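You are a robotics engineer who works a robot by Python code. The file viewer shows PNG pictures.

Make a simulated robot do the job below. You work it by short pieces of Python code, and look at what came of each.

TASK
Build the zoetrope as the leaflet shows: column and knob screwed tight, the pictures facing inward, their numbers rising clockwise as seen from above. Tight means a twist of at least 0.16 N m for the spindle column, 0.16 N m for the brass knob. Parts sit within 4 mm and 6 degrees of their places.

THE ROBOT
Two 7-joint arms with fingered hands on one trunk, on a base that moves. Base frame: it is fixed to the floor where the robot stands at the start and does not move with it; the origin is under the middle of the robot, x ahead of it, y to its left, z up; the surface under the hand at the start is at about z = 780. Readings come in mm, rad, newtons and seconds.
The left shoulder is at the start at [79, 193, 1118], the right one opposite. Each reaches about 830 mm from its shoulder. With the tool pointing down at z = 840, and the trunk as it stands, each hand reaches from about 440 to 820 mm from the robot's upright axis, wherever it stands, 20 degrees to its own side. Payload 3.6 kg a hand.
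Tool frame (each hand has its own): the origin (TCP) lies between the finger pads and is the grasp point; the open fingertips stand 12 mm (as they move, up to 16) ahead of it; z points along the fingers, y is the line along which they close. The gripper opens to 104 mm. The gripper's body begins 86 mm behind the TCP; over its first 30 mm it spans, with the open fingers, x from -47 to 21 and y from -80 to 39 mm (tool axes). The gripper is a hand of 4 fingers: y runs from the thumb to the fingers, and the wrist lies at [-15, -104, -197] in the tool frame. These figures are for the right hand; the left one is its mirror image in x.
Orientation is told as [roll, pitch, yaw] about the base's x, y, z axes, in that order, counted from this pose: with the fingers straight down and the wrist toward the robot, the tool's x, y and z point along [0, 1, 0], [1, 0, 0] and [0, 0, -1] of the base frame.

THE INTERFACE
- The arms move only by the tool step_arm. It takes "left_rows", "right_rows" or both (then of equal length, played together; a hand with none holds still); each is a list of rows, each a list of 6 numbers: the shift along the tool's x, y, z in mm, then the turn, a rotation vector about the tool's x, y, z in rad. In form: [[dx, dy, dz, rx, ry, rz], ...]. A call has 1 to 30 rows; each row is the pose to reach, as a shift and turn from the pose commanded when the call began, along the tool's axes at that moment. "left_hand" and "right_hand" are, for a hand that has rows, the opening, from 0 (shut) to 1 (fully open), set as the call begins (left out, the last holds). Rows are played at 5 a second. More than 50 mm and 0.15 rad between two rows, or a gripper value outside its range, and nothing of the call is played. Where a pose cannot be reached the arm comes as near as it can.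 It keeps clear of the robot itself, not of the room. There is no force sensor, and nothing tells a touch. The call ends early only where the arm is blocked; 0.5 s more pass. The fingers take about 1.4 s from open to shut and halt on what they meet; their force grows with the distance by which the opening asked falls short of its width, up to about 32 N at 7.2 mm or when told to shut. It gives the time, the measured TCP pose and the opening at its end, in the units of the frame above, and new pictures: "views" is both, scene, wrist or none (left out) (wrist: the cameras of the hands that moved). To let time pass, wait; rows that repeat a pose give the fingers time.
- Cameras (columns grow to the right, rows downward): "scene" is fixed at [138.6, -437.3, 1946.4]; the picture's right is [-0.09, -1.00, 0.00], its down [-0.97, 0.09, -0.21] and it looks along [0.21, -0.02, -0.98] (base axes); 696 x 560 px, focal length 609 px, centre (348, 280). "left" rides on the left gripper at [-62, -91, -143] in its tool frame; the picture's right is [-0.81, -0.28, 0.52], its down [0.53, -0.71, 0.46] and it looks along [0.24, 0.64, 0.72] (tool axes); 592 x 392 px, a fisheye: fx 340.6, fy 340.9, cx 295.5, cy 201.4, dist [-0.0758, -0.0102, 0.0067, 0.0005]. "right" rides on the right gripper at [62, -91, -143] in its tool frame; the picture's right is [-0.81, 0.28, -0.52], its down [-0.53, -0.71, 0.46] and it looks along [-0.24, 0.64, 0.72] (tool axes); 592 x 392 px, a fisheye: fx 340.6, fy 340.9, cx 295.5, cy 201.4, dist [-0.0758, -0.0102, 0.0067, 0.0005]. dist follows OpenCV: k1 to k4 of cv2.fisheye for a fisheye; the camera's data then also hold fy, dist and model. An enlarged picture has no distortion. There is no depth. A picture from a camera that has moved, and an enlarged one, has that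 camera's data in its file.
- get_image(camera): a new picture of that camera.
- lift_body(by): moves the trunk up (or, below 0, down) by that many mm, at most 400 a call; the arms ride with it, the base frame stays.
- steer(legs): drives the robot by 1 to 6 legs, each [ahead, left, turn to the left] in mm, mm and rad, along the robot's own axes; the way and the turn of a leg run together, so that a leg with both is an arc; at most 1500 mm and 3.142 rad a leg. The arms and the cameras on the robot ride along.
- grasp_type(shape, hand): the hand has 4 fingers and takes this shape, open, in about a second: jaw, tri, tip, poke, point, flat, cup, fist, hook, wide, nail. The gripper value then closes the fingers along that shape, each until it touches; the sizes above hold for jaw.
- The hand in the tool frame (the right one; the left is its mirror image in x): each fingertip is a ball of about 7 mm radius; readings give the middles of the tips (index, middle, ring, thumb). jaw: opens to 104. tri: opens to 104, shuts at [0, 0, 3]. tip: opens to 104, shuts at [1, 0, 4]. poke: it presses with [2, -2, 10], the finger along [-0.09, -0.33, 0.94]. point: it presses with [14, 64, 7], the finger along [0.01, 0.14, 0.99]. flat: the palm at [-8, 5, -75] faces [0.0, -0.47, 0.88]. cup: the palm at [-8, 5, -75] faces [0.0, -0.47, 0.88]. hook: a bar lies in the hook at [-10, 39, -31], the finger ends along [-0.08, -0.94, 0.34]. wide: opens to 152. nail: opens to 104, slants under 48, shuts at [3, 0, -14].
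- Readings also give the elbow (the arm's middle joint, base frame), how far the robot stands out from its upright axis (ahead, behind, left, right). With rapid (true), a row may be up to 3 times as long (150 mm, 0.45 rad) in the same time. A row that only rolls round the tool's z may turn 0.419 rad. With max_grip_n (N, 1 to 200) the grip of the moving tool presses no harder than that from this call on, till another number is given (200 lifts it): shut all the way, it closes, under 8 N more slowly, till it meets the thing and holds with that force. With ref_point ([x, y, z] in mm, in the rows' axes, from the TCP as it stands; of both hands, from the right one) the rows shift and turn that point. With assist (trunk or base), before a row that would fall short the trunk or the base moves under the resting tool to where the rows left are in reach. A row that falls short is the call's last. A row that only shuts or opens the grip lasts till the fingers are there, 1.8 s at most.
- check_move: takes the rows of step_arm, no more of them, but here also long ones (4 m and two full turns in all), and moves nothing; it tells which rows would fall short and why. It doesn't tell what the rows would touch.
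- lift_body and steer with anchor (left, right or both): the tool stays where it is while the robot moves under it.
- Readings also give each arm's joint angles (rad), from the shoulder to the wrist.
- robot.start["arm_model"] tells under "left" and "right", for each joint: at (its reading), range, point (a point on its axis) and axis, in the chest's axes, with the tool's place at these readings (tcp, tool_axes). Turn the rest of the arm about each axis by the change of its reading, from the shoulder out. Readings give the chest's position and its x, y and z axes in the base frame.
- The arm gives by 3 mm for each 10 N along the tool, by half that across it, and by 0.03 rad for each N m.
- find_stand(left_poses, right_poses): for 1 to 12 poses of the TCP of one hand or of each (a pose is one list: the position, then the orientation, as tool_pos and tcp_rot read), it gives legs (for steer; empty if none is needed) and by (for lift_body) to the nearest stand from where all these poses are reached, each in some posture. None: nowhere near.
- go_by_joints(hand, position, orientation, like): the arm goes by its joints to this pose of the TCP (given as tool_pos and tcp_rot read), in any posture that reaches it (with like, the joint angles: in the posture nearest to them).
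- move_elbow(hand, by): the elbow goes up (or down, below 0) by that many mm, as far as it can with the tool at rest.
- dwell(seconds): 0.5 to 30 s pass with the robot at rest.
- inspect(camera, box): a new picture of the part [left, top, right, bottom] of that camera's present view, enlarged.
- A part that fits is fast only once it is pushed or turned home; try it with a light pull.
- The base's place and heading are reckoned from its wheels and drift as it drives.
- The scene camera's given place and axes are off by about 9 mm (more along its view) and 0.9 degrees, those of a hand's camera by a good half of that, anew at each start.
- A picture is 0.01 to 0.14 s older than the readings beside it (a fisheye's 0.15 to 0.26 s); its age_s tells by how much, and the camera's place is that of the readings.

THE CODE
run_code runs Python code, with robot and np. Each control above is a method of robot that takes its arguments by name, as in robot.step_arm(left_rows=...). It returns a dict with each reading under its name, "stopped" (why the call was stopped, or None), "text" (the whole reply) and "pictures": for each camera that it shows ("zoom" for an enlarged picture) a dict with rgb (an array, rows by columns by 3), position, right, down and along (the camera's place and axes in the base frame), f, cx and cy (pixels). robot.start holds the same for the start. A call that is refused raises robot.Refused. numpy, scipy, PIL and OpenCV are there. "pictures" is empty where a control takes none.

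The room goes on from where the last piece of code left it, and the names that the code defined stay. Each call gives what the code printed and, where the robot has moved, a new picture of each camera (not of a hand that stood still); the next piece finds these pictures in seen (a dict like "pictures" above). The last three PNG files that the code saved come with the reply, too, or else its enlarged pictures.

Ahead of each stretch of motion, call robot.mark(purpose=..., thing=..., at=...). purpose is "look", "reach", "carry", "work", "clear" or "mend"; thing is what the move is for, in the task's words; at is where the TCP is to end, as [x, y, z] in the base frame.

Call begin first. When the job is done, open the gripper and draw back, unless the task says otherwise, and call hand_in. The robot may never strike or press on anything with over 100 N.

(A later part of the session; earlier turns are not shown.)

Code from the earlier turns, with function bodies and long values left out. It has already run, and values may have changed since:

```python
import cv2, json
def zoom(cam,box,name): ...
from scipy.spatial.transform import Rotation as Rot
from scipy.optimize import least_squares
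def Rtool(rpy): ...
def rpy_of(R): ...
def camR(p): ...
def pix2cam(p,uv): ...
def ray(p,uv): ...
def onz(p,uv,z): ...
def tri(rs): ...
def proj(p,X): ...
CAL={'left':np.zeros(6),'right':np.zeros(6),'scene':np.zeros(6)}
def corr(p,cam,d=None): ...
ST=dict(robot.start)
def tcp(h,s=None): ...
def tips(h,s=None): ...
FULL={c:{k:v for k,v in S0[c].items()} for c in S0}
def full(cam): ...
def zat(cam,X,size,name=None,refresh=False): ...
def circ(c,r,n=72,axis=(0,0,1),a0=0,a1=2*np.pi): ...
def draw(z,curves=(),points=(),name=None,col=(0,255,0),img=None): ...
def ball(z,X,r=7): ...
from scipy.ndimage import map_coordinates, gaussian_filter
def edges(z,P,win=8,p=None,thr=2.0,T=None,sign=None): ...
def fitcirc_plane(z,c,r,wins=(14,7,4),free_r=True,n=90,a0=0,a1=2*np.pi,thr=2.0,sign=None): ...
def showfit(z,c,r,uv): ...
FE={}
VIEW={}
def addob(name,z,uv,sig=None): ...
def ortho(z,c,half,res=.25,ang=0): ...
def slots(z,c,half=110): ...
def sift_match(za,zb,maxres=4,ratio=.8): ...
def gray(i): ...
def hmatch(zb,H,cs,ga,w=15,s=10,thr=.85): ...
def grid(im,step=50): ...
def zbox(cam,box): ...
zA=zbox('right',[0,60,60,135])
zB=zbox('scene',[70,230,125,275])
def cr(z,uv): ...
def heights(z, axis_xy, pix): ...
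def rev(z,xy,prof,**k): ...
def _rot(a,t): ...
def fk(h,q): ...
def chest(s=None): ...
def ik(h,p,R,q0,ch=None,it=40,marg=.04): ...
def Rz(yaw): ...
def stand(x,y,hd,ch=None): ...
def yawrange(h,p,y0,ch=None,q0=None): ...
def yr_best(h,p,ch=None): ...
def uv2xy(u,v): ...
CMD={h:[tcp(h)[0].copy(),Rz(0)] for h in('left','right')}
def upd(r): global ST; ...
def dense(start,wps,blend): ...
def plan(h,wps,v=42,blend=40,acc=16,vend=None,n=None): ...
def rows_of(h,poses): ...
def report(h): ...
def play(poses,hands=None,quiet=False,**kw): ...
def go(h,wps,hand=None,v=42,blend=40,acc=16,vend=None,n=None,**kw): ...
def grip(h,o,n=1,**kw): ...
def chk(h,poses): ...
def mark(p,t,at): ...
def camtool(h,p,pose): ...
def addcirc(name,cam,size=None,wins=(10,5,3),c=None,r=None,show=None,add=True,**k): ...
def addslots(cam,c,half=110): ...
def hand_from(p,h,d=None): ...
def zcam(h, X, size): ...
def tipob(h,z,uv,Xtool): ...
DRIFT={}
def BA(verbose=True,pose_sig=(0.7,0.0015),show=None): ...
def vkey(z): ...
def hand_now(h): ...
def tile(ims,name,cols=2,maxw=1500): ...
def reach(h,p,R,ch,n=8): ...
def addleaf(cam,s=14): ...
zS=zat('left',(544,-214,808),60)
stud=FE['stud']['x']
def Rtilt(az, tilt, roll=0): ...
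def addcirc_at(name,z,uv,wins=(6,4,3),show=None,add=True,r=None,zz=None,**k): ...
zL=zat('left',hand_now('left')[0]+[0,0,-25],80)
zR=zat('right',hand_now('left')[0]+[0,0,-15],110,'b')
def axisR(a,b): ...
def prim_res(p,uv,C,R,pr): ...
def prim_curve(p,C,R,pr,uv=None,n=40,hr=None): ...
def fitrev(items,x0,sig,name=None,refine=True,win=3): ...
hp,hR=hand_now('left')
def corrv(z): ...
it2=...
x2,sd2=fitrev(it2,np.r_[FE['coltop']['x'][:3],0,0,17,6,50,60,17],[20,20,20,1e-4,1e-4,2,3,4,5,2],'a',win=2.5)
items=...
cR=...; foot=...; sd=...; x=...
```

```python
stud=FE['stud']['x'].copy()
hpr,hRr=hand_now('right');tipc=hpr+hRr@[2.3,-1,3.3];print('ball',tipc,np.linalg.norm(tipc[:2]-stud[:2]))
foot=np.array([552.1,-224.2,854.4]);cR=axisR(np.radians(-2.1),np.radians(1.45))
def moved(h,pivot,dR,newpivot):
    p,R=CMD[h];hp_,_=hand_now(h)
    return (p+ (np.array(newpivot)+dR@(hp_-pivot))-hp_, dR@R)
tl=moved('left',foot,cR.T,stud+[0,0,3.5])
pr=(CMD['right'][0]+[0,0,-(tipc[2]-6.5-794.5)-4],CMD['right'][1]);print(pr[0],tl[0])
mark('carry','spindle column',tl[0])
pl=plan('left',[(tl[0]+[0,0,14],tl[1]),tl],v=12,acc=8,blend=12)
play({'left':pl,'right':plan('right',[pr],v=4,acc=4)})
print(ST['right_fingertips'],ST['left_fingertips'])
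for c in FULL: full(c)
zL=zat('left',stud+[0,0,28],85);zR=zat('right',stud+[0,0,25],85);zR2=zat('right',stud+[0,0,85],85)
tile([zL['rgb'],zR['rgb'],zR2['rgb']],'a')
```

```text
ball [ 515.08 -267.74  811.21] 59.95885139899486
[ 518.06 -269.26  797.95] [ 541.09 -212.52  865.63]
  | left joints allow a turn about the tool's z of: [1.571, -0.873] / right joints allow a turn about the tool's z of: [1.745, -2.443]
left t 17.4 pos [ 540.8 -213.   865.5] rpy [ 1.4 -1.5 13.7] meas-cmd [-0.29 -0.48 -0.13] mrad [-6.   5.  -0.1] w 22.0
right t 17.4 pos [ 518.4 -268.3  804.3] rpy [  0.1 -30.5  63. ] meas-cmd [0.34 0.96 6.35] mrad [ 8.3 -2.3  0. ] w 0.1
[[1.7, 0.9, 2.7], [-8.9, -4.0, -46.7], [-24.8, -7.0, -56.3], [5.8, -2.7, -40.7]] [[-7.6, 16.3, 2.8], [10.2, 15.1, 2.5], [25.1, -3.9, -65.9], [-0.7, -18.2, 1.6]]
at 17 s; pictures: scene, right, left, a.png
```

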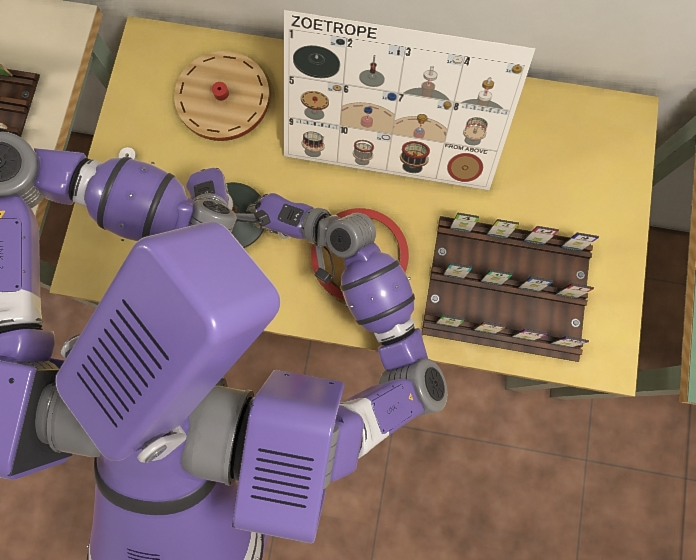

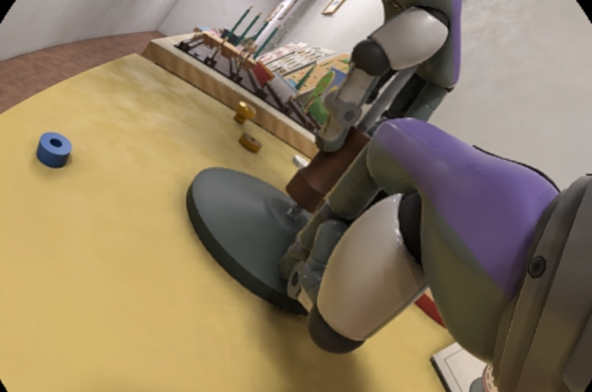

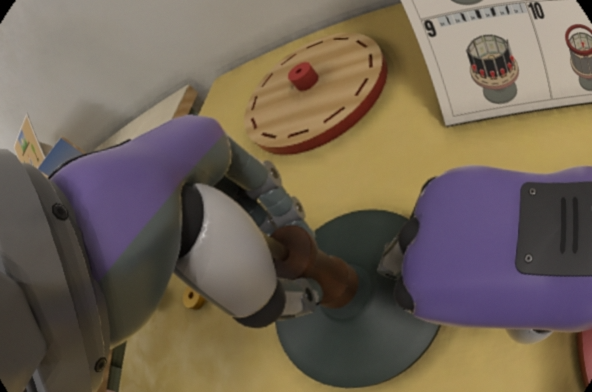

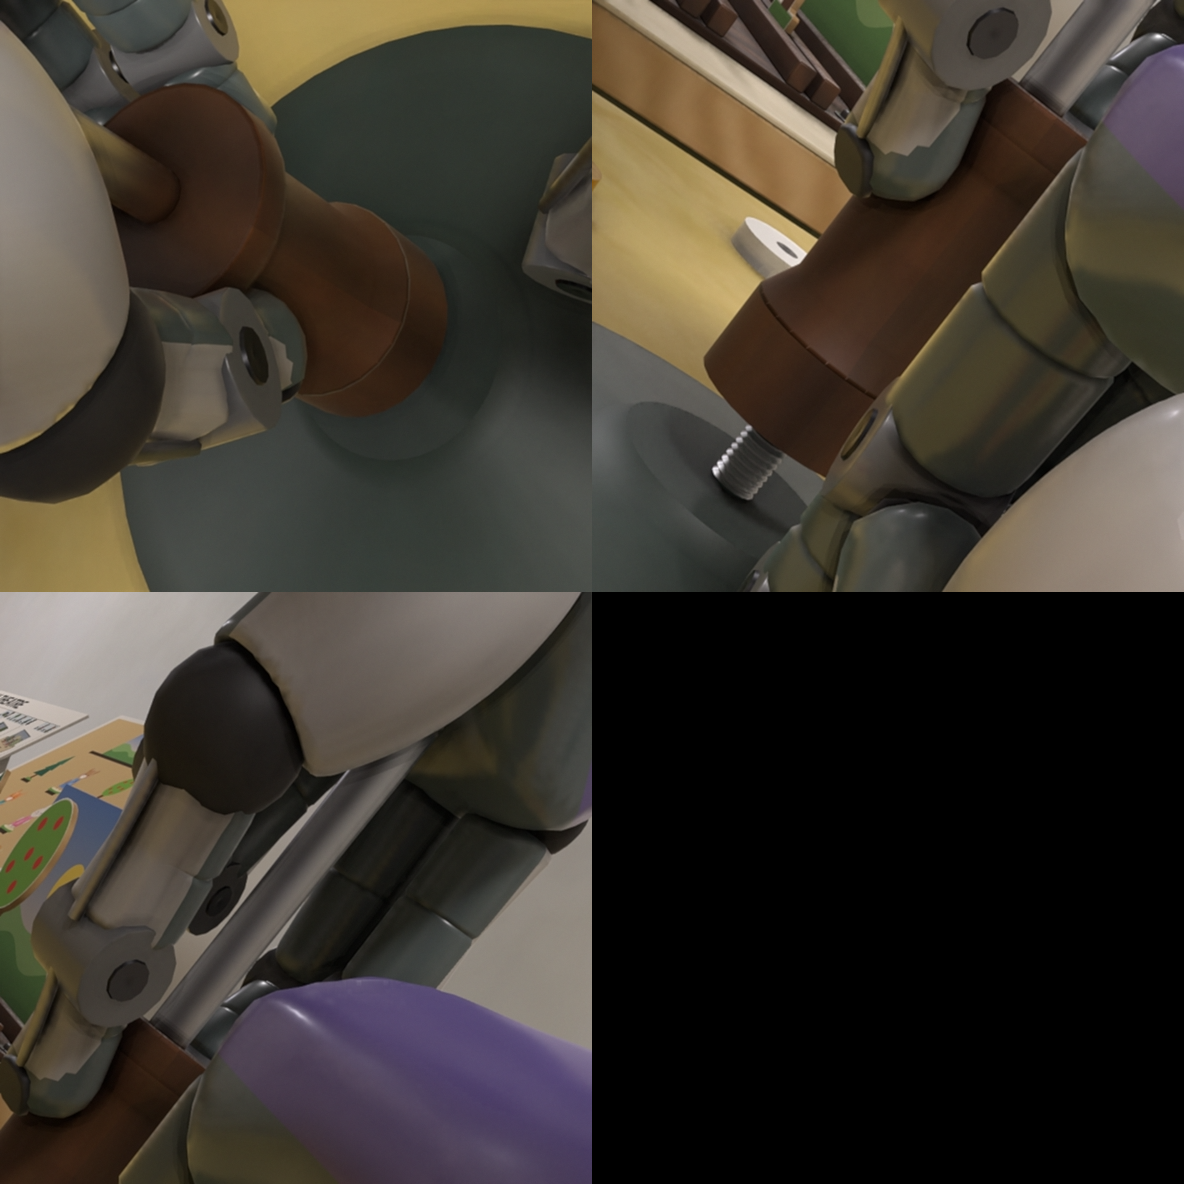

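```python
addleaf('left');addslots('left',np.mean([FE['slot%d'%k]['x'] for k in range(12)],0));addcirc('blue','right',wins=(14,6,3));addcirc('brass','right',wins=(5,3))
BA(show=['stud','blue']);stud=FE['stud']['x'].copy()
itb=[(zL,lambda x:('c',x[5],0),[(420,237),(470,270),(497,340),(480,410),(430,452),(380,461),(335,447)]),
(zR,lambda x:('c',x[5],0),[(105,413),(60,402),(37,415),(45,455),(100,515),(150,545)]),
(zR,lambda x:('s',4),[(124,468),(150,434)]),(zR,lambda x:('s',4),[(163,492),(187,460)]),(zR,lambda x:('c',4,0),[(122,478),(135,494),(152,501)])]
xb,sb=fitrev(itb,np.r_[stud-[0,0,11],0,0,20],[20,20,20,1e-4,1e-4,.3],'b');print('boss',xb,sb)
itc=[(zL,lambda x:('c',16.93,-.4),[(112,117),(150,92),(195,84),(230,96)]),
(zL,lambda x:('c',16.93,-5.8),[(284,185),(274,245),(248,286)]),
(zL,lambda x:('c',15.95,-45.6),[(355,203),(395,232),(409,285),(392,345),(350,385),(305,395)]),
(zL,lambda x:('c',15.95,-60),[(440,275),(448,320),(428,373),(390,407),(350,416)]),
(zL,lambda x:('s',4),[(82,112),(160,160)]),(zL,lambda x:('c',4,0),[(176,178),(177,198),(165,218)]),
(zR,lambda x:('s',15.95),[(117,350),(165,288)]),(zR,lambda x:('c',15.95,-60),[(116,372),(140,405),(185,445),(228,473)]),
(zR,lambda x:('c',15.95,-45.6),[(172,295),(195,328),(235,365),(278,394)]),
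(zR2,lambda x:('s',4),[(165,415),(255,295),(340,185)]),(zR2,lambda x:('s',4),[(195,440),(235,385)]),(zR2,lambda x:('s',4),[(290,315),(390,192)])]
xc,sc_=fitrev(itc,np.r_[stud+[0,0,63.5],0,0],[20,20,20,.1,.1],'a');cR=axisR(*xc[3:5]);foot=xc[:3]-cR[:,2]*60
print('col',xc,np.degrees(xc[3:5]),'foot',foot,'foot-boss',foot-xb[:3])
```

```text
leaflet left 19
slots 12
blue right [ 378.35 -208.11  789.34] 11.03 90 d [-1.19  0.49  0.  ]
brass right [582.32 -33.84 791.06] 14.13 65 d [-1.08  0.83  0.  ]
left [-2.02 -0.27 -8.26] [ 4.45 -0.32 -4.81] sd [0.47 0.5  0.99] [1.47 1.65 1.86]
right [ 0.93 -1.43 -1.86] [  1.48  -2.21 -11.86] sd [0.62 0.68 0.91] [2.06 1.47 1.66]
scene [-6.36 -4.14  0.6 ] [ -4.75 -16.52  -7.1 ] sd [1.71 2.37 1.8 ] [2.04 1.45 2.  ]
drift 0 [-1.33  2.1  -0.   -0.03]
cost 64.3 bad []
blue [ 379.17 -208.56  789.48   11.01] [0.63 0.78 0.98 0.05]
stud [ 541.35 -213.86  816.85] [0.76 0.77 0.94]
boss [ 541.76 -213.66  804.42    0.      0.     20.07] [0.11 0.12 0.08 0.   0.   0.07]
col [ 541.47 -213.79  879.47   -0.01    0.  ] [-0.66  0.25] foot [ 541.21 -214.48  819.47] foot-boss [-0.54 -0.82 15.05]
at 17 s; pictures: b.png, a.png
```

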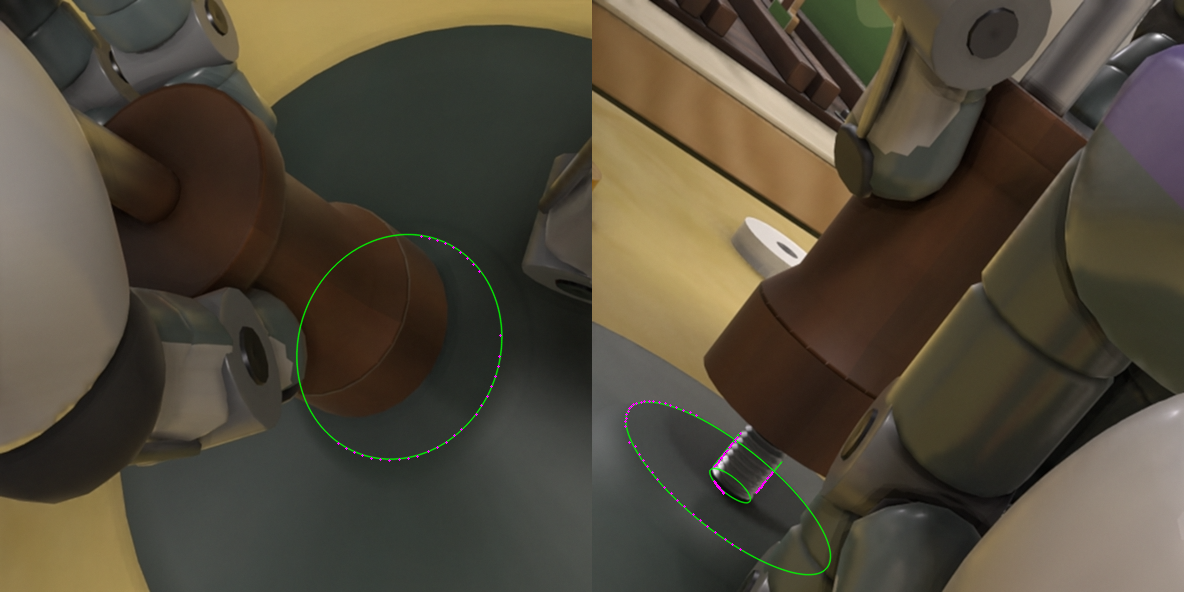

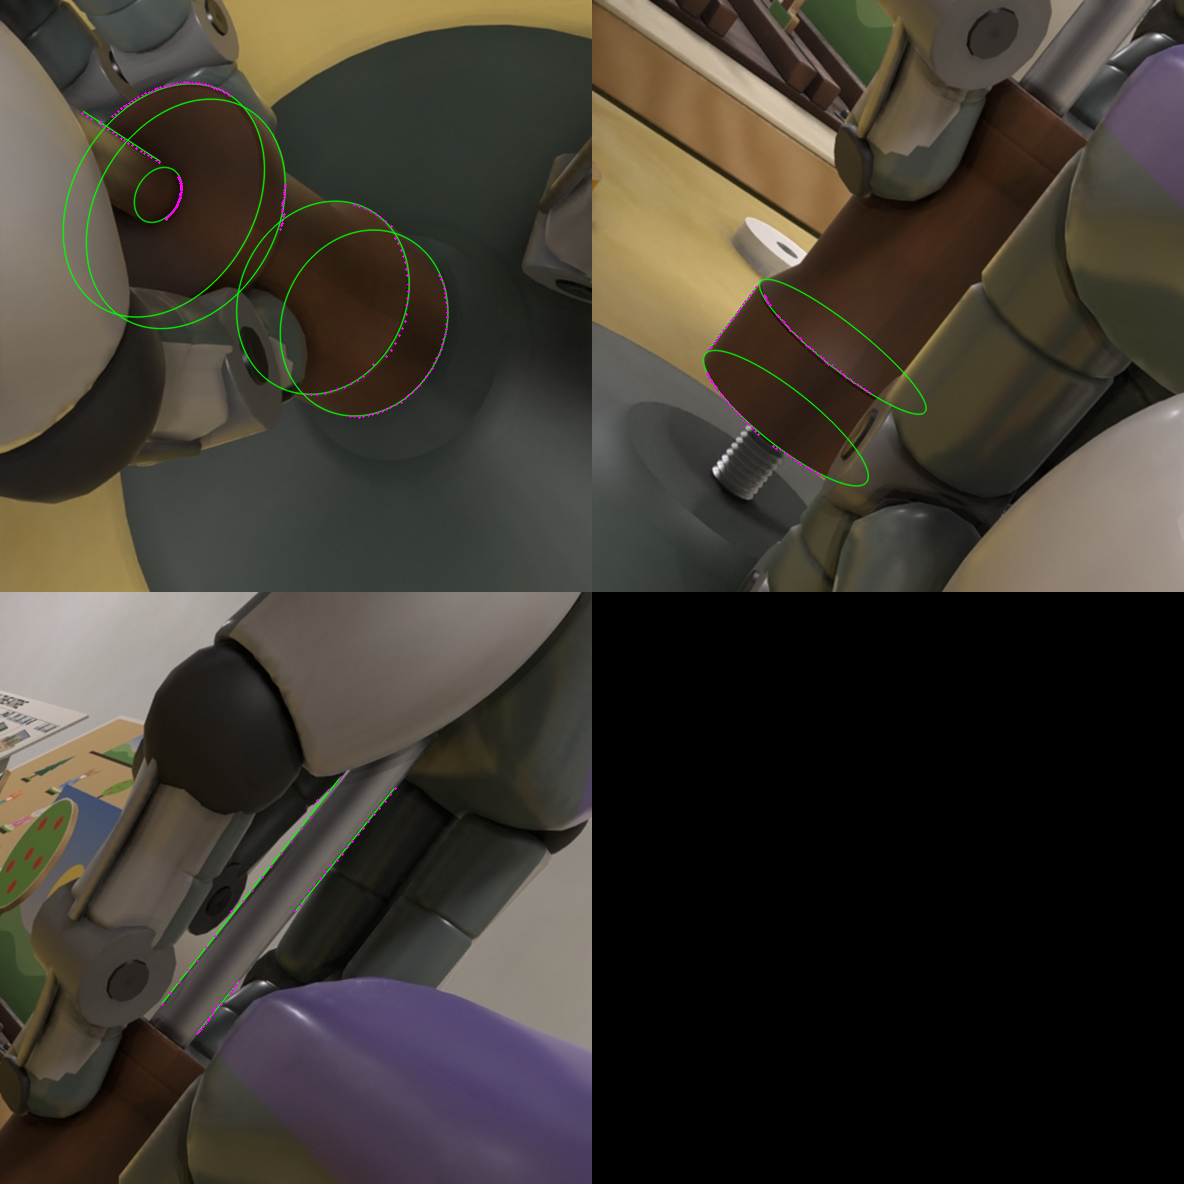

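```python
AX=(xb[:2]+stud[:2])/2;ZB=xb[2]
tl=moved('left',foot,cR.T,np.r_[AX,foot[2]-1]);t2=(tl[0]+[0,0,-5.5],tl[1])
mark('carry','spindle column',t2[0])
play({'left':[tl,(tl[0]+[0,0,-2],tl[1]),(tl[0]+[0,0,-4],tl[1]),t2]});print(ST['left_fingertips'])
def footcheck(zguess,name='a'):
    full('right');z=zat('right',np.r_[AX,ZB+14],56);p=corrv(z)
    C=np.r_[AX,zguess];R=np.eye(3);o=p['position'];az=np.arctan2(*(o[:2]-AX)[::-1])
    best=None
    for zz in np.arange(ZB-1,ZB+16,.25):
        Q=circ(np.r_[AX,zz],15.95,30,a0=az-1.2,a1=az+.1);uv=proj(p,Q);uv2=proj(p,Q+[0,0,.4]);uv1=proj(p,Q-[0,0,.4])
        im=z['rgb'].astype(float);f=lambda u:map_coordinates(im[:,:,0]-im[:,:,1],[u[:,1],u[:,0]],order=1)
        s=np.mean(f(uv2)-f(uv1))
        if best is None or s>best[0]: best=(s,zz)
    zb=None
    print('foot z',best[1],'gap',round(best[1]-ZB,2))
    draw(z,[circ(np.r_[AX,best[1]],15.95),circ(np.r_[AX,ZB],20)],name=name);return best[1]
footcheck(812)
```

```text
| left joints allow a turn about the tool's z of: [1.571, -0.873]
left t 18.6 pos [ 539.5 -212.7  859.2] rpy [ 2.2 -2.1 13.7] meas-cmd [-1.73 -0.37  0.06] mrad [-1.5  2.9  0.3] w 20.9
[[-9.5, 15.6, 3.0], [10.2, 15.1, 2.5], [25.1, -3.9, -65.9], [-0.7, -18.2, 1.6]]
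foot z 813.9210718745495 gap 9.5
at 19 s; pictures: scene, left, a.png
```

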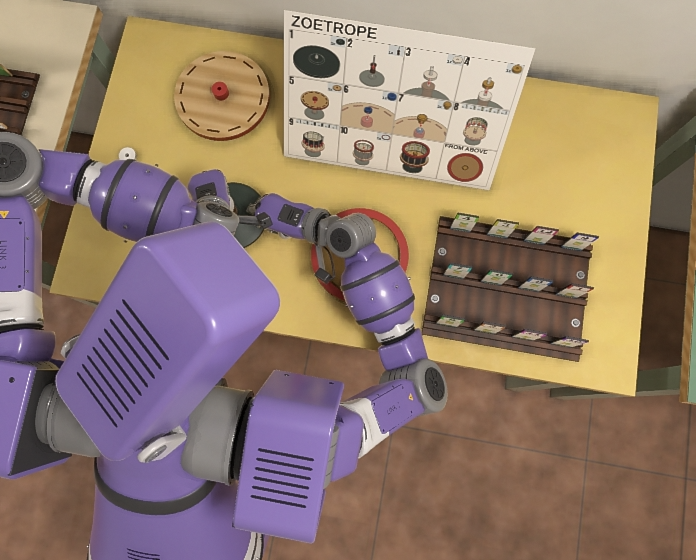

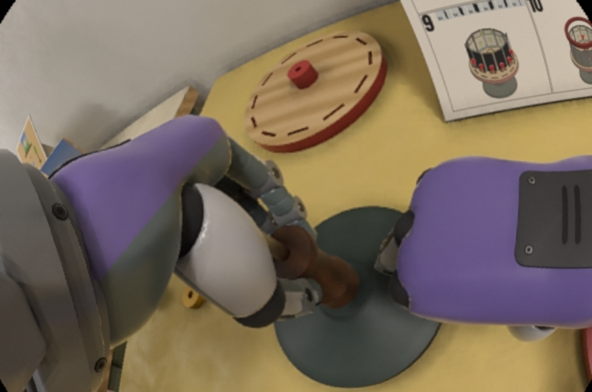

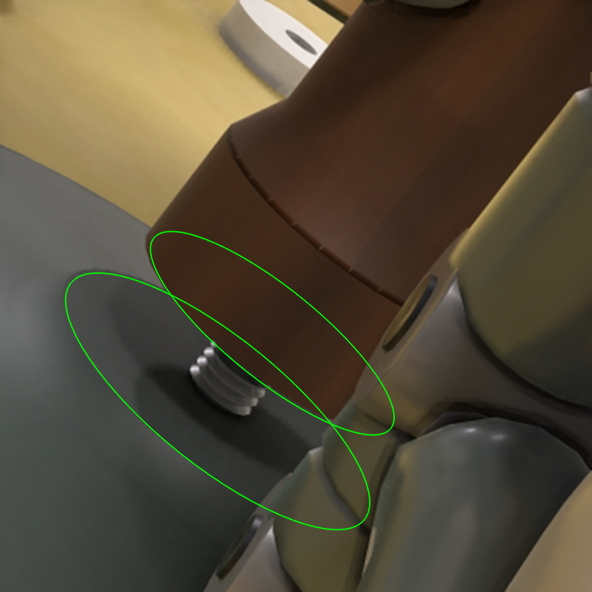

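```python
def turn_poses(h,axis,ang,dz,step=.145,dz0=0):
    p,R=CMD[h];a=np.r_[axis,0];N=1
    while True:
        k=np.arange(N);st=np.minimum(step,np.minimum(step*.45*(k+1),step*.45*(N-k)))
        if st.sum()>=abs(ang): break
        N+=1
    f=np.cumsum(st)/st.sum();out=[]
    for i,s in enumerate(f):
        Z=_rot((0,0,1),ang*s);out.append((Z@(p-a)+a+[0,0,dz*s+dz0*min(1,(i+1)/2)],Z@R))
    return out
AXC=AX+[.2,.3]
ps=turn_poses('left',AXC,-np.radians(225),-1.0,dz0=-1.5);print(len(ps))
t=robot.check_move(left_rows=rows_of('left',ps))['text'];print(t)
if t.startswith('every row'):
    mark('work','spindle column',ps[-1][0]);play({'left':ps});print(ST['left_fingertips'],ST['left_joint angles']);report('right');footcheck(812)
```

```text
29
left hand would fall short: row 23, 24, 25, 26, 27, 28, 29 (row 23: joint 3, 7 at its end (1 is at the shoulder); short by 1.0 mm and 1.466 rad; another posture of the arm reaches the last pose; with assist the robot looks for a place from which the rows are in reach)
left fingertips at the last pose, as now bent (base frame): [[533.0, -199.0, 855.0], [523.0, -215.0, 855.0], [535.0, -237.0, 924.0], [556.0, -224.0, 855.0]]
at 19 s; pictures: scene
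```

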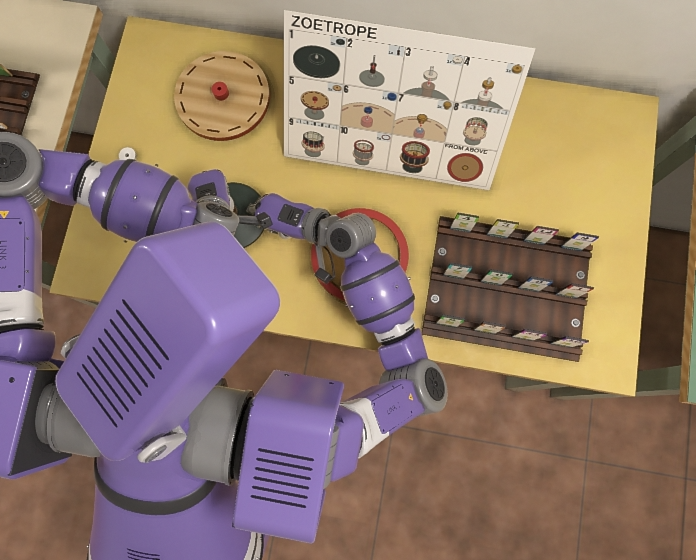

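```python
def rows_of(h,poses):
    p0,Rc=CMD[h];out=[];prev=np.zeros(3)
    for p,R in poses:
        v=Rot.from_matrix(Rc.T@R).as_rotvec();n=np.linalg.norm(v)
        if n>1e-6:
            c=[v,v*(1-2*np.pi/n)];v=min(c,key=lambda u:np.linalg.norm(u-prev))
        prev=v;out.append([float(x) for x in np.r_[Rc.T@(p-p0),v]])
    return out
for d in(225,190,170,150):
    ps=turn_poses('left',AXC,-np.radians(d),-1.0,dz0=-1.5);print(d,len(ps),robot.check_move(left_rows=rows_of('left',ps))['text'].split('\n')[0])
print(ST['left_joint angles'],ST['left_elbow'])
q=np.array(ST['left_joint angles'])
for p,R in turn_poses('left',AXC,-np.radians(225),-1.0,dz0=-1.5)[::2]:
    q,ok,P=ik('left',p,R,q);print(np.round(np.degrees(rpy_of(R)[2])),q,ok,P[3].round())
```

```text
225 29 every row is in reach
190 25 every row is in reach
170 22 every row is in reach
150 20 every row is in reach
[2.199, 0.387, -1.859, 2.112, 0.981, -1.768, 2.229] [517.9, 36.2, 1128.1]
10.0 [ 2.2   0.41 -1.88  2.13  0.95 -1.73  2.18] True [ 515.   40. 1131.]
-5.0 [ 2.24  0.5  -1.92  2.22  0.83 -1.56  1.97] True [ 511.   69. 1138.]
-22.0 [ 2.27  0.61 -1.97  2.26  0.75 -1.33  1.72] True [ 504.  102. 1144.]
-38.0 [ 2.3   0.7  -2.01  2.26  0.73 -1.08  1.44] True [ 494.  132. 1149.]
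-54.0 [ 2.36  0.77 -2.08  2.22  0.82 -0.8   1.12] True [ 485.  152. 1158.]
-70.0 [ 2.46  0.76 -2.21  2.14  1.06 -0.51  0.69] True [ 480.  152. 1180.]
-87.0 [ 2.59  0.67 -2.39  2.02  1.8  -0.28 -0.18] True [ 480.  131. 1212.]
-103.0 [ 2.36  0.75 -2.09  1.89  2.09 -0.59 -0.78] True [ 486.  148. 1159.]
-119.0 [ 2.24  0.72 -1.94  1.75  2.24 -0.84 -1.15] True [ 494.  135. 1136.]
-135.0 [ 2.19  0.64 -1.87  1.6   2.32 -1.07 -1.44] True [ 503.  110. 1124.]
-152.0 [ 2.16  0.54 -1.84  1.46  2.34 -1.29 -1.68] True [ 510.   80. 1118.]
-168.0 [ 2.15  0.43 -1.83  1.34  2.33 -1.48 -1.9 ] True [ 515.   48. 1115.]
176.0 [ 2.14  0.33 -1.83  1.25  2.29 -1.65 -2.11] True [ 516.   17. 1114.]
160.0 [ 2.15  0.25 -1.84  1.2   2.22 -1.78 -2.33] True [ 514.  -10. 1115.]
149.0 [ 2.15  0.2  -1.86  1.19  2.16 -1.84 -2.47] True [ 512.  -25. 1117.]
at 19 s; pictures: scene
```

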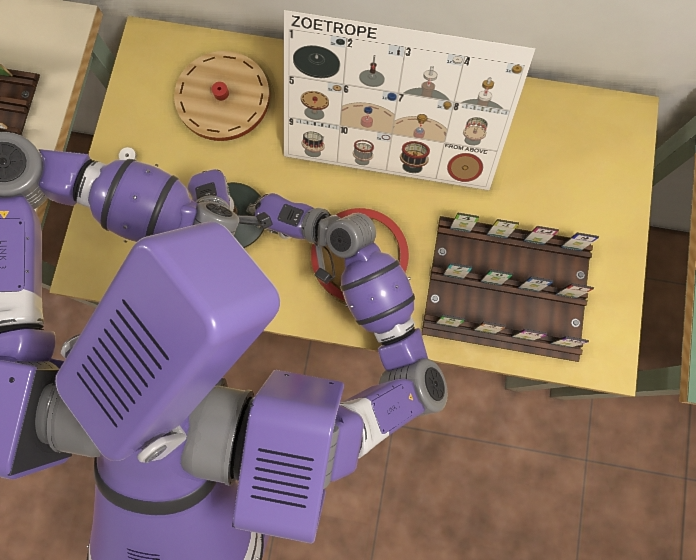

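```python
ps=turn_poses('left',AXC,-np.radians(225),-1.0,dz0=-1.5)
mark('work','spindle column',ps[-1][0]);play({'left':ps});print(ST['left_fingertips'],ST['left_joint angles']);report('right');footcheck(812)
```

```text
| left joints allow a turn about the tool's z of: [0.698, -2.269]
left t 25.0 pos [ 541.  -213.8  856.5] rpy [  2.3  -2.5 148.3] meas-cmd [-0.33  0.83 -0.14] mrad [ 1.7  3.4 -6.8] w 20.2
[[-8.3, 14.9, 4.0], [8.3, 13.4, 2.9], [25.1, -3.9, -65.9], [0.4, -17.8, 3.0]] [2.128, 0.204, -1.806, 1.183, 2.126, -1.874, -2.457]
right t 25.0 pos [ 516.7 -270.4  803.3] rpy [  0.1 -30.3  63. ] meas-cmd [-1.36 -1.14  5.35] mrad [ 4.7 -0.5  0. ] w 0.1
foot z 808.6710718745495 gap 4.25
at 25 s; pictures: scene, left, a.png
```

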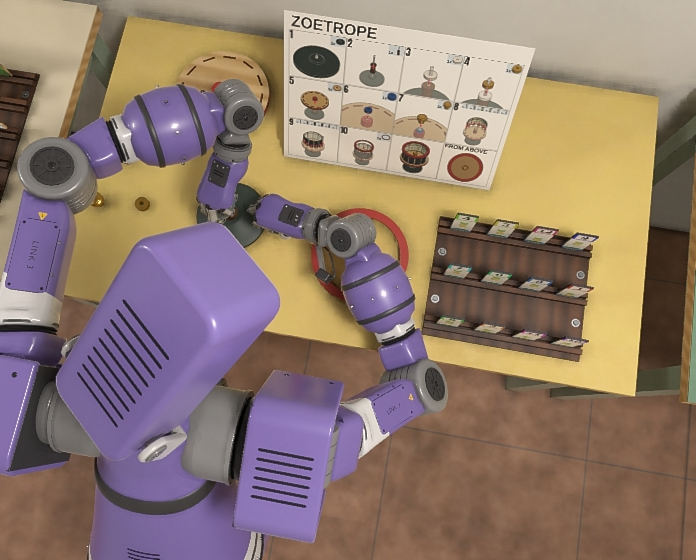

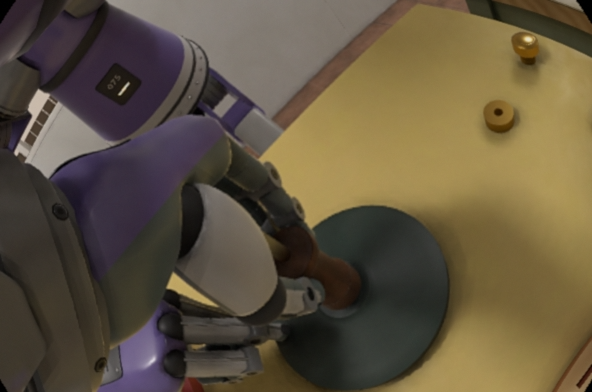

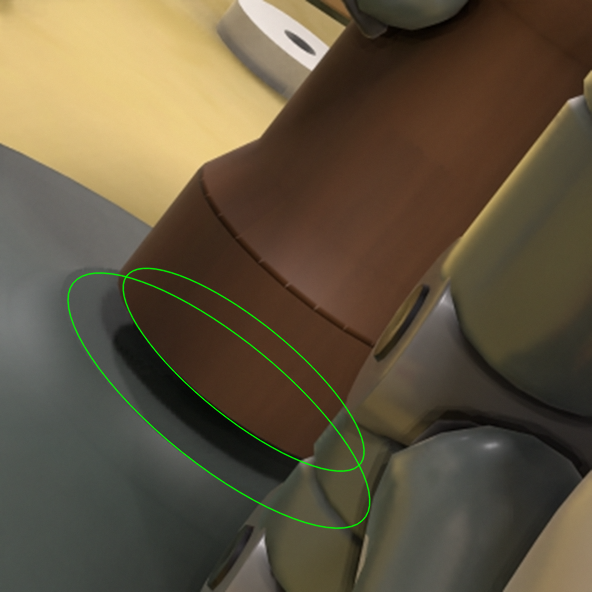

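```python
full('left');ims=[]
FE['boss']=dict(t='c',x=np.r_[AX,ZB,20.]);FE['boss']['prior']=(np.r_[AX,ZB,20.],np.array([50,50,50,.15]))
addcirc('brass','left',wins=(20,8,3),show=ims)
def addbase(cam,show=None,add=True):
    z=zat(cam,np.r_[AX,795],170);p=corr(z,cam);o=p['position'];az=np.arctan2(*(o[:2]-AX)[::-1])
    c,r,e=fitcirc_plane(z,FE['rim']['x'][:3] if 'rim' in FE else np.r_[AX,791],70,wins=(10,5,3),n=120,a0=az+.9,a1=az+2*np.pi-.9,sign=None,thr=4)
    print('rim',cam,c,r,len(e))
    if show is not None: show.append(showfit(z,c,r,e))
    if add: addob('rim',z,e)
    return c,r
c,r_=addbase('left',ims,add=False)
zL2=zat('left',np.r_[AX,ZB+20],85);ims.append(zL2['rgb'])
zk4=zat('left',(594,50,795),56);ims.append(zk4['rgb'])
tile(ims,'a')
```

```text
brass left [585.7  -32.11 791.21] 14.04 90 d [2.79 2.34 0.  ]
rim left [ 542.89 -212.3   791.  ] 70.83576164497855 74
at 25 s; pictures: a.png
```

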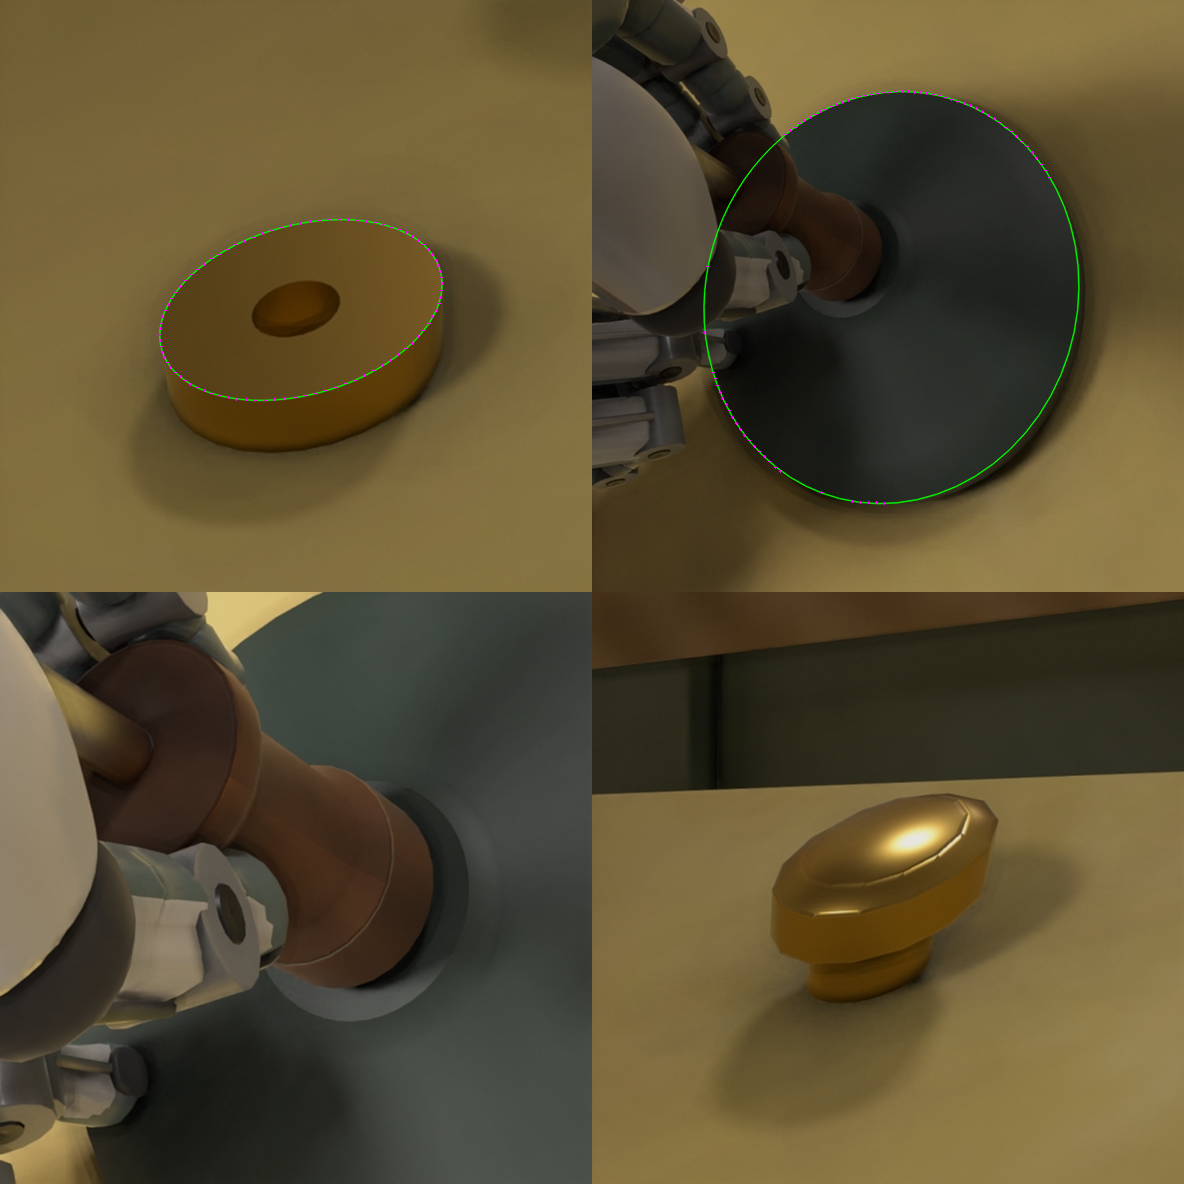

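```python
def addclicks(name,z,clicks,win=3):
    p=corrv(z);f=FE[name]['x'];P=onz(p,clicks,f[2]);s=least_squares(lambda c:np.hypot(P[:,0]-c[0],P[:,1]-c[1])-f[3],f[:2])
    Q=prim_curve(p,np.r_[s.x,f[2]],np.eye(3),('c',f[3],0),clicks,60);e,_=edges(z,Q,win,p=p,thr=.8);P=onz(p,e,f[2])
    s=least_squares(lambda c:np.hypot(P[:,0]-c[0],P[:,1]-c[1])-f[3],s.x,loss='cauchy',f_scale=.2);ok=np.abs(s.fun)<.3
    print(name,s.x,ok.sum(),len(e));addob(name,z,e[ok])
addclicks('boss',zL2,[(400,195),(450,235),(468,300),(440,385),(390,422),(350,429),(300,415),(275,388)])
addclicks('boss',zL,[(420,237),(470,270),(499,340),(480,410),(430,452),(380,461),(335,447)])
addclicks('boss',zR,[(105,413),(60,402),(37,415),(45,455),(100,515),(150,545)])
addclicks('boss',zS,[(320,105),(420,180),(446,280),(400,405),(285,458),(160,390),(127,280)])
BA(show=['stud','boss','brass','white','hub','blue'])
hp,hR=hand_now('left');print(hp,CMD['left'][0],hp-CMD['left'][0])
```

```text
boss [ 543.3  -212.25] 58 58
boss [ 541.58 -213.53] 23 23
boss [ 541.79 -213.42] 54 55
boss [ 542.26 -213.45] 17 18
left [-2.13 -0.37 -6.75] [ 3.26 -1.05 -5.05] sd [0.44 0.46 0.65] [1.38 1.56 1.76]
right [ 1.01 -1.72 -0.82] [  0.78  -3.35 -12.49] sd [0.59 0.62 0.7 ] [1.92 1.37 1.58]
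scene [-6.14 -5.65 -0.18] [ -5.68 -17.29  -7.34] sd [1.66 2.26 1.7 ] [1.94 1.34 1.92]
drift 0 [-1.32  2.55  0.23 -0.63]
cost 79.8 bad []
blue [ 379.73 -207.53  788.75   11.02] [0.45 0.52 0.75 0.04]
boss [ 542.31 -212.83  803.99   20.06] [0.44 0.46 0.7  0.06]
brass [583.85 -32.95 790.05  14.  ] [0.57 0.63 0.77 0.04]
hub [ 807.11 -203.72  816.08   15.99] [0.75 0.8  0.88 0.07]
stud [ 542.13 -212.87  816.07] [0.47 0.49 0.73]
white [690.96  -3.53 788.05  17.01] [0.72 0.78 0.84 0.06]
[ 542.44 -213.23  857.41] [ 541.33 -214.63  856.64] [1.1  1.4  0.77]
at 25 s; pictures: none, as the robot has not moved
```

```python
def hand_v(z): return hand_from(z,z['cam'],VIEW[vkey(z)].get('d'))
print(hand_v(zS)[0]-[552.64,-221.02,899.77],hand_v(zL)[0]-[541.09,-212.52,865.63],hp-CMD['left'][0])
off=np.mean([hand_v(zS)[0]-[552.64,-221.02,899.77],hand_v(zL)[0]-[541.09,-212.52,865.63],hp-CMD['left'][0]],0);print(off)
CMD['left'][0]=CMD['left'][0]+off
AX=(FE['boss']['x'][:2]+FE['stud']['x'][:2])/2;ZB=804.0
RBOX=[250,160,330,240];RREF=None
def footgap(name='a'):
    global RREF
    z=zbox('right',RBOX)
    if RREF is None: RREF=corrv(zR)
    p=dict(z);p.update({k:RREF[k] for k in('position','right','down','along')});o=p['position'];az=np.arctan2(*(o[:2]-AX)[::-1])
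    c=np.r_[AX,ZB];e,_=edges(z,circ(c,20,40,a0=az-1.8,a1=az-.2),6,p=p,thr=.8)
    s=least_squares(lambda d:prim_res(dict(p,cx=p['cx']+d[0],cy=p['cy']+d[1]),e,c,np.eye(3),('c',20,0)),[0.,0.],loss='cauchy');p['cx']+=s.x[0];p['cy']+=s.x[1]
    im=z['rgb'].astype(float);ch=gaussian_filter(im[:,:,0],1);sc_=[];zs_=np.arange(-1.5,10,.05)
    for g in zs_:
        Q=circ(np.r_[AX,ZB+g+14.2],15.95,40,a0=az-1.1,a1=az+.1);f=lambda u:map_coordinates(ch,[u[:,1],u[:,0]],order=1)
        sc_.append(np.mean(f(proj(p,Q+[0,0,.5]))+f(proj(p,Q-[0,0,.5]))-2*f(proj(p,Q))))
    g=zs_[np.argmax(sc_)];print('gap',round(g,2),'shift',s.x)
    im=np.ascontiguousarray(z['rgb'].copy())
    for c_ in(circ(np.r_[AX,ZB+g],15.95),circ(c,20)):
        for u in proj(p,c_): cv2.circle(im,(int(round(u[0])),int(round(u[1]))),1,(0,255,0),-1)
    return g,im,z
g0,im0,z0=footgap()
def yaw_of(R): return rpy_of(R)[2]
def swing(h,p1,y0,y1,step=.3,tiltfade=True):
    """from the commanded pose (yaw y0, unwrapped) to upright at p1, yaw y1"""
    p,R=CMD[h];T=Rot.from_matrix(Rz(y0).T@R).as_rotvec();out=[];N=1
    while True:
        k=np.arange(N);st=np.minimum(step,np.minimum(step*.4*(k+1),step*.4*(N-k)))
        if np.linalg.norm(T)>.005: st[:3]=np.minimum(st[:3],.135)
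        if st.sum()>=abs(y1-y0): break
        N+=1
    f=np.cumsum(st)/st.sum()
    for i,s in enumerate(f):
        w=min(1,(i+1)/3);out.append((p+(np.array(p1)-p)*(w if np.linalg.norm(T)>.005 else s),Rz(y0+(y1-y0)*s)@Rot.from_rotvec(T*(1-w)).as_matrix()))
    return out
YL=yaw_of(CMD['left'][1])-2*np.pi;Y0=np.radians(25);Y1=np.radians(-212)
mark('work','spindle column',np.r_[AX,857])
grip('left',.36,quiet=True);print(ST['left_width'],ST['left_fingertips'])
play({'left':swing('left',np.r_[AX,856.5],YL,Y0)})
g1,im1,z1=footgap();tile([im0,im1],'a')
```

```text
[0.05 0.17 0.79] [ 0.07 -0.75  0.66] [1.1  1.4  0.77]
[0.41 0.27 0.74]
gap 5.6 shift [-0.93 -1.14]
  | left joints allow a turn about the tool's z of: [0.698, -2.269]
38.3 [[-9.4, 26.2, 4.2], [8.0, 24.8, 4.2], [24.8, -6.8, -55.0], [0.0, -26.9, 2.9]]
  | left joints allow a turn about the tool's z of: [1.745, -0.873]
left t 31.1 pos [ 543.5 -213.2  857.2] rpy [-0.1  0.  25.4] meas-cmd [ 1.28 -0.35  0.7 ] mrad [-1.8 -0.9  7.7] w 38.3
gap 5.95 shift [0.07 0.04]
at 31 s; pictures: scene, left, a.png
```

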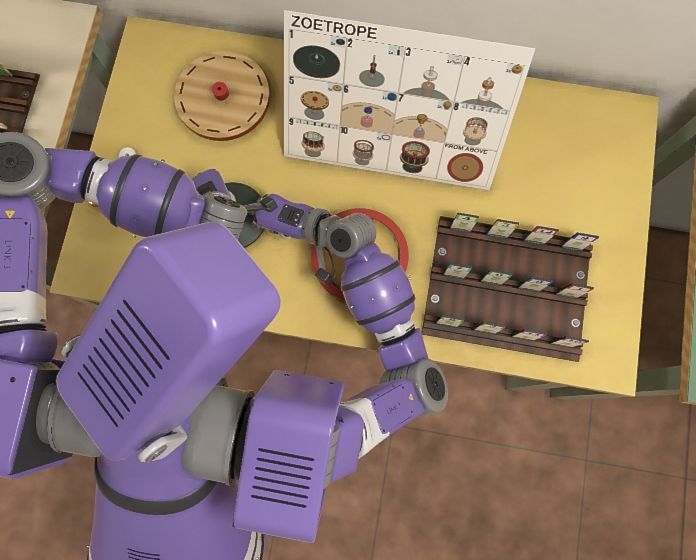

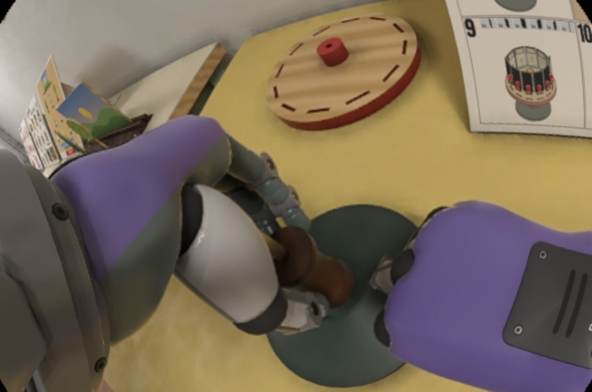

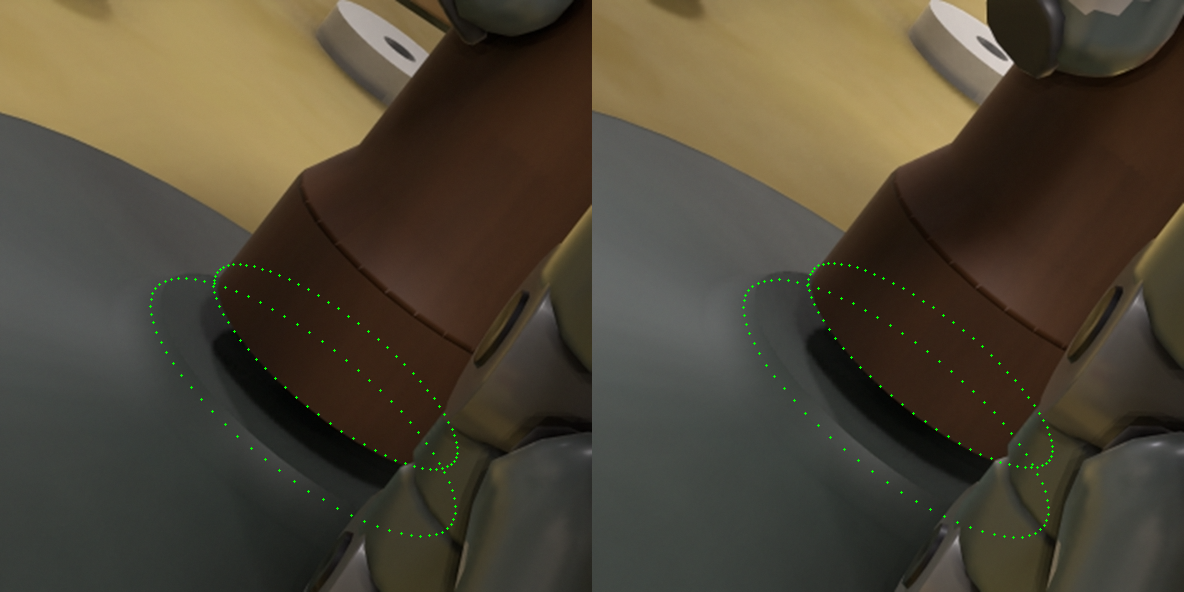

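```python
grip('left',0,max_grip_n=18);print(ST['left_fingertips'])
play({'left':swing('left',np.r_[AX,853.0],Y0,Y1,step=.22)});print(ST['left_fingertips'])
g2,im2,z2=footgap();tile([im1,im2],'a')
```

```text
| left joints allow a turn about the tool's z of: [1.745, -0.873]
left t 32.4 pos [ 543.2 -214.2  856.7] rpy [-0.1  0.  25.3] meas-cmd [ 0.98 -1.35  0.2 ] mrad [-0.9 -0.4  4.7] w 22.0
[[-8.6, 15.5, 3.6], [8.0, 16.2, 3.0], [24.2, -7.2, -56.2], [-0.3, -17.6, 1.7]]
  | left joints allow a turn about the tool's z of: [0.873, -2.094]
left t 37.0 pos [ 542.5 -211.7  853.8] rpy [  0.5  -0.1 148.1] meas-cmd [0.28 1.15 0.8 ] mrad [-6.6  6.5  0.9] w 19.6
[[-8.8, 15.1, 2.5], [9.2, 15.6, 3.0], [25.1, -3.9, -66.1], [0.3, -17.1, 1.7]]
gap 4.9 shift [-0.86 -0.04]
at 37 s; pictures: scene, left, a.png
```

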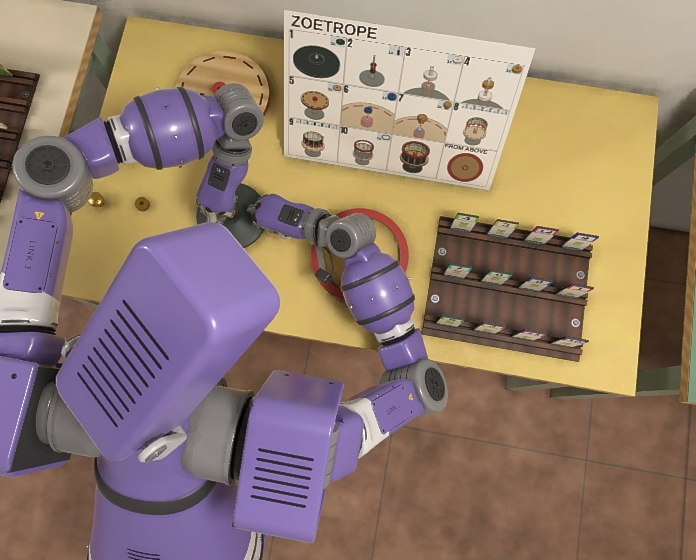

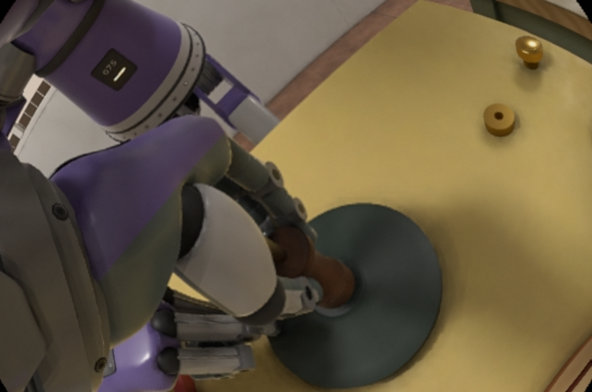

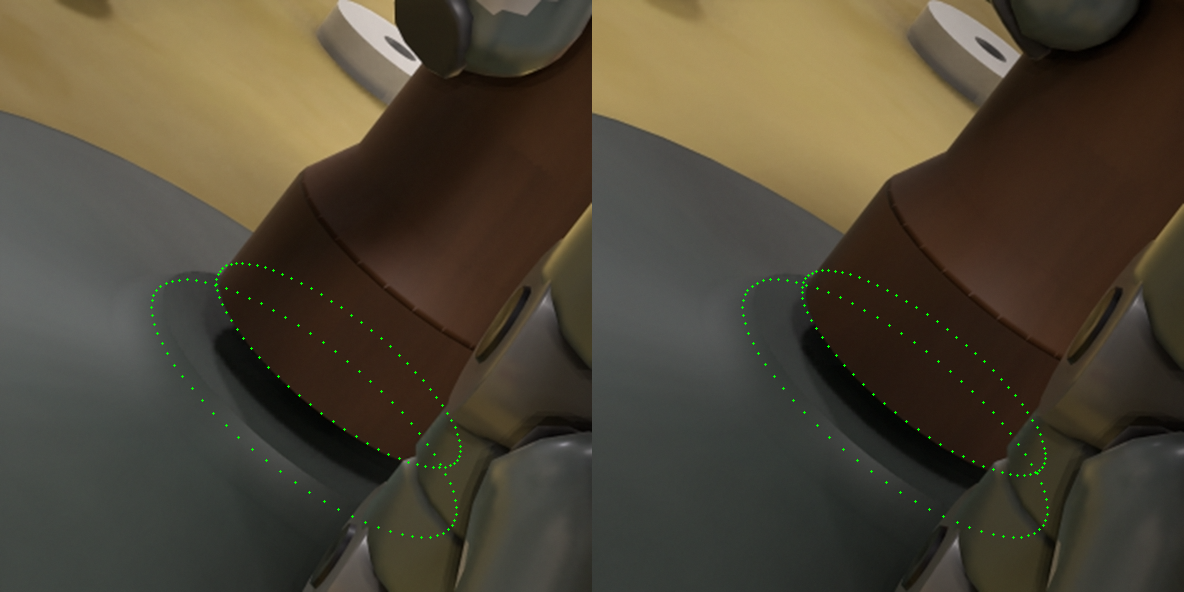

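```python
YA,YB=np.radians(42),np.radians(-232)
t=robot.check_move(left_rows=rows_of('left',swing('left',np.r_[AX,856],Y1,YA)+[(np.r_[AX,855],Rz(y)) for y in np.linspace(YA,YB,12)[1:]]))['text'].split('\n')[0];print(t)
assert t.startswith('every')
YL=Y1;gap=4.9;ims=[]
def stroke(gap,ang=None,force=18,step=.24):
    global YL
    zc=804+60+gap-.4-12.5
    grip('left',.36,quiet=True)
    r=play({'left':swing('left',np.r_[AX,zc],YL,YA,step=.34)},quiet=True);YL=YA
    if r['stopped']: raise Exception('stopped')
    grip('left',0,max_grip_n=force,quiet=True);w0=ST['left_width']
    y1=YB if ang is None else YA-ang
    r=play({'left':swing('left',np.r_[AX,zc-1.25*(YA-y1)/2/np.pi],YA,y1,step=step)});YL=y1
    print(w0,ST['left_fingertips'])
    if r['stopped']: raise Exception('stopped')
for i in range(3):
    stroke(gap);gap,im,z=footgap();ims.append(im)
tile(ims,'a',3)
```

```text
every row is in reach
  | left joints allow a turn about the tool's z of: [0.873, -2.094]
  | left joints allow a turn about the tool's z of: [1.92, -0.524]
  | left joints allow a turn about the tool's z of: [1.92, -0.524]
  | left joints allow a turn about the tool's z of: [0.524, -2.443]
left t 48.7 pos [ 541.4 -212.1  854.5] rpy [  0.2  -0.5 128.1] meas-cmd [-0.82  0.75 -0.55] mrad [4.5 7.3 1. ] w 18.9
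21.4 [[-8.2, 15.0, 3.9], [9.7, 14.0, 2.7], [26.0, -3.9, -65.8], [-0.7, -17.5, 2.2]]
gap 4.3 shift [-1.22  2.55]
  | left joints allow a turn about the tool's z of: [0.524, -2.443]
  | left joints allow a turn about the tool's z of: [1.92, -0.524]
  | left joints allow a turn about the tool's z of: [1.92, -0.524]
  | left joints allow a turn about the tool's z of: [0.524, -2.443]
left t 60.7 pos [ 542.9 -213.6  854.6] rpy [  0.3  -0.5 128. ] meas-cmd [ 0.68 -0.75  0.15] mrad [ 3.2  8.9 -0. ] w 17.1
17.6 [[-9.4, 14.0, 3.7], [8.5, 15.4, 3.5], [25.5, -4.3, -66.1], [-0.3, -18.4, 1.8]]
gap 1.85 shift [ 1.06 -0.11]
  | left joints allow a turn about the tool's z of: [0.524, -2.443]
  | left joints allow a turn about the tool's z of: [1.92, -0.524]
  | left joints allow a turn about the tool's z of: [1.92, -0.524]
  | left joints allow a turn about the tool's z of: [0.524, -2.443]
left t 72.7 pos [ 542.4 -212.4  851.8] rpy [  0.2  -0.2 128.2] meas-cmd [ 0.18  0.45 -0.2 ] mrad [-0.1  5.   4. ] w 17.6
17.6 [[-9.6, 14.2, 3.9], [7.6, 15.4, 4.0], [24.9, -3.9, -65.8], [0.4, -18.3, 1.8]]
gap 2.3 shift [-1.23  1.16]
tile scale 0.8446
at 73 s; pictures: scene, left, a.png
```

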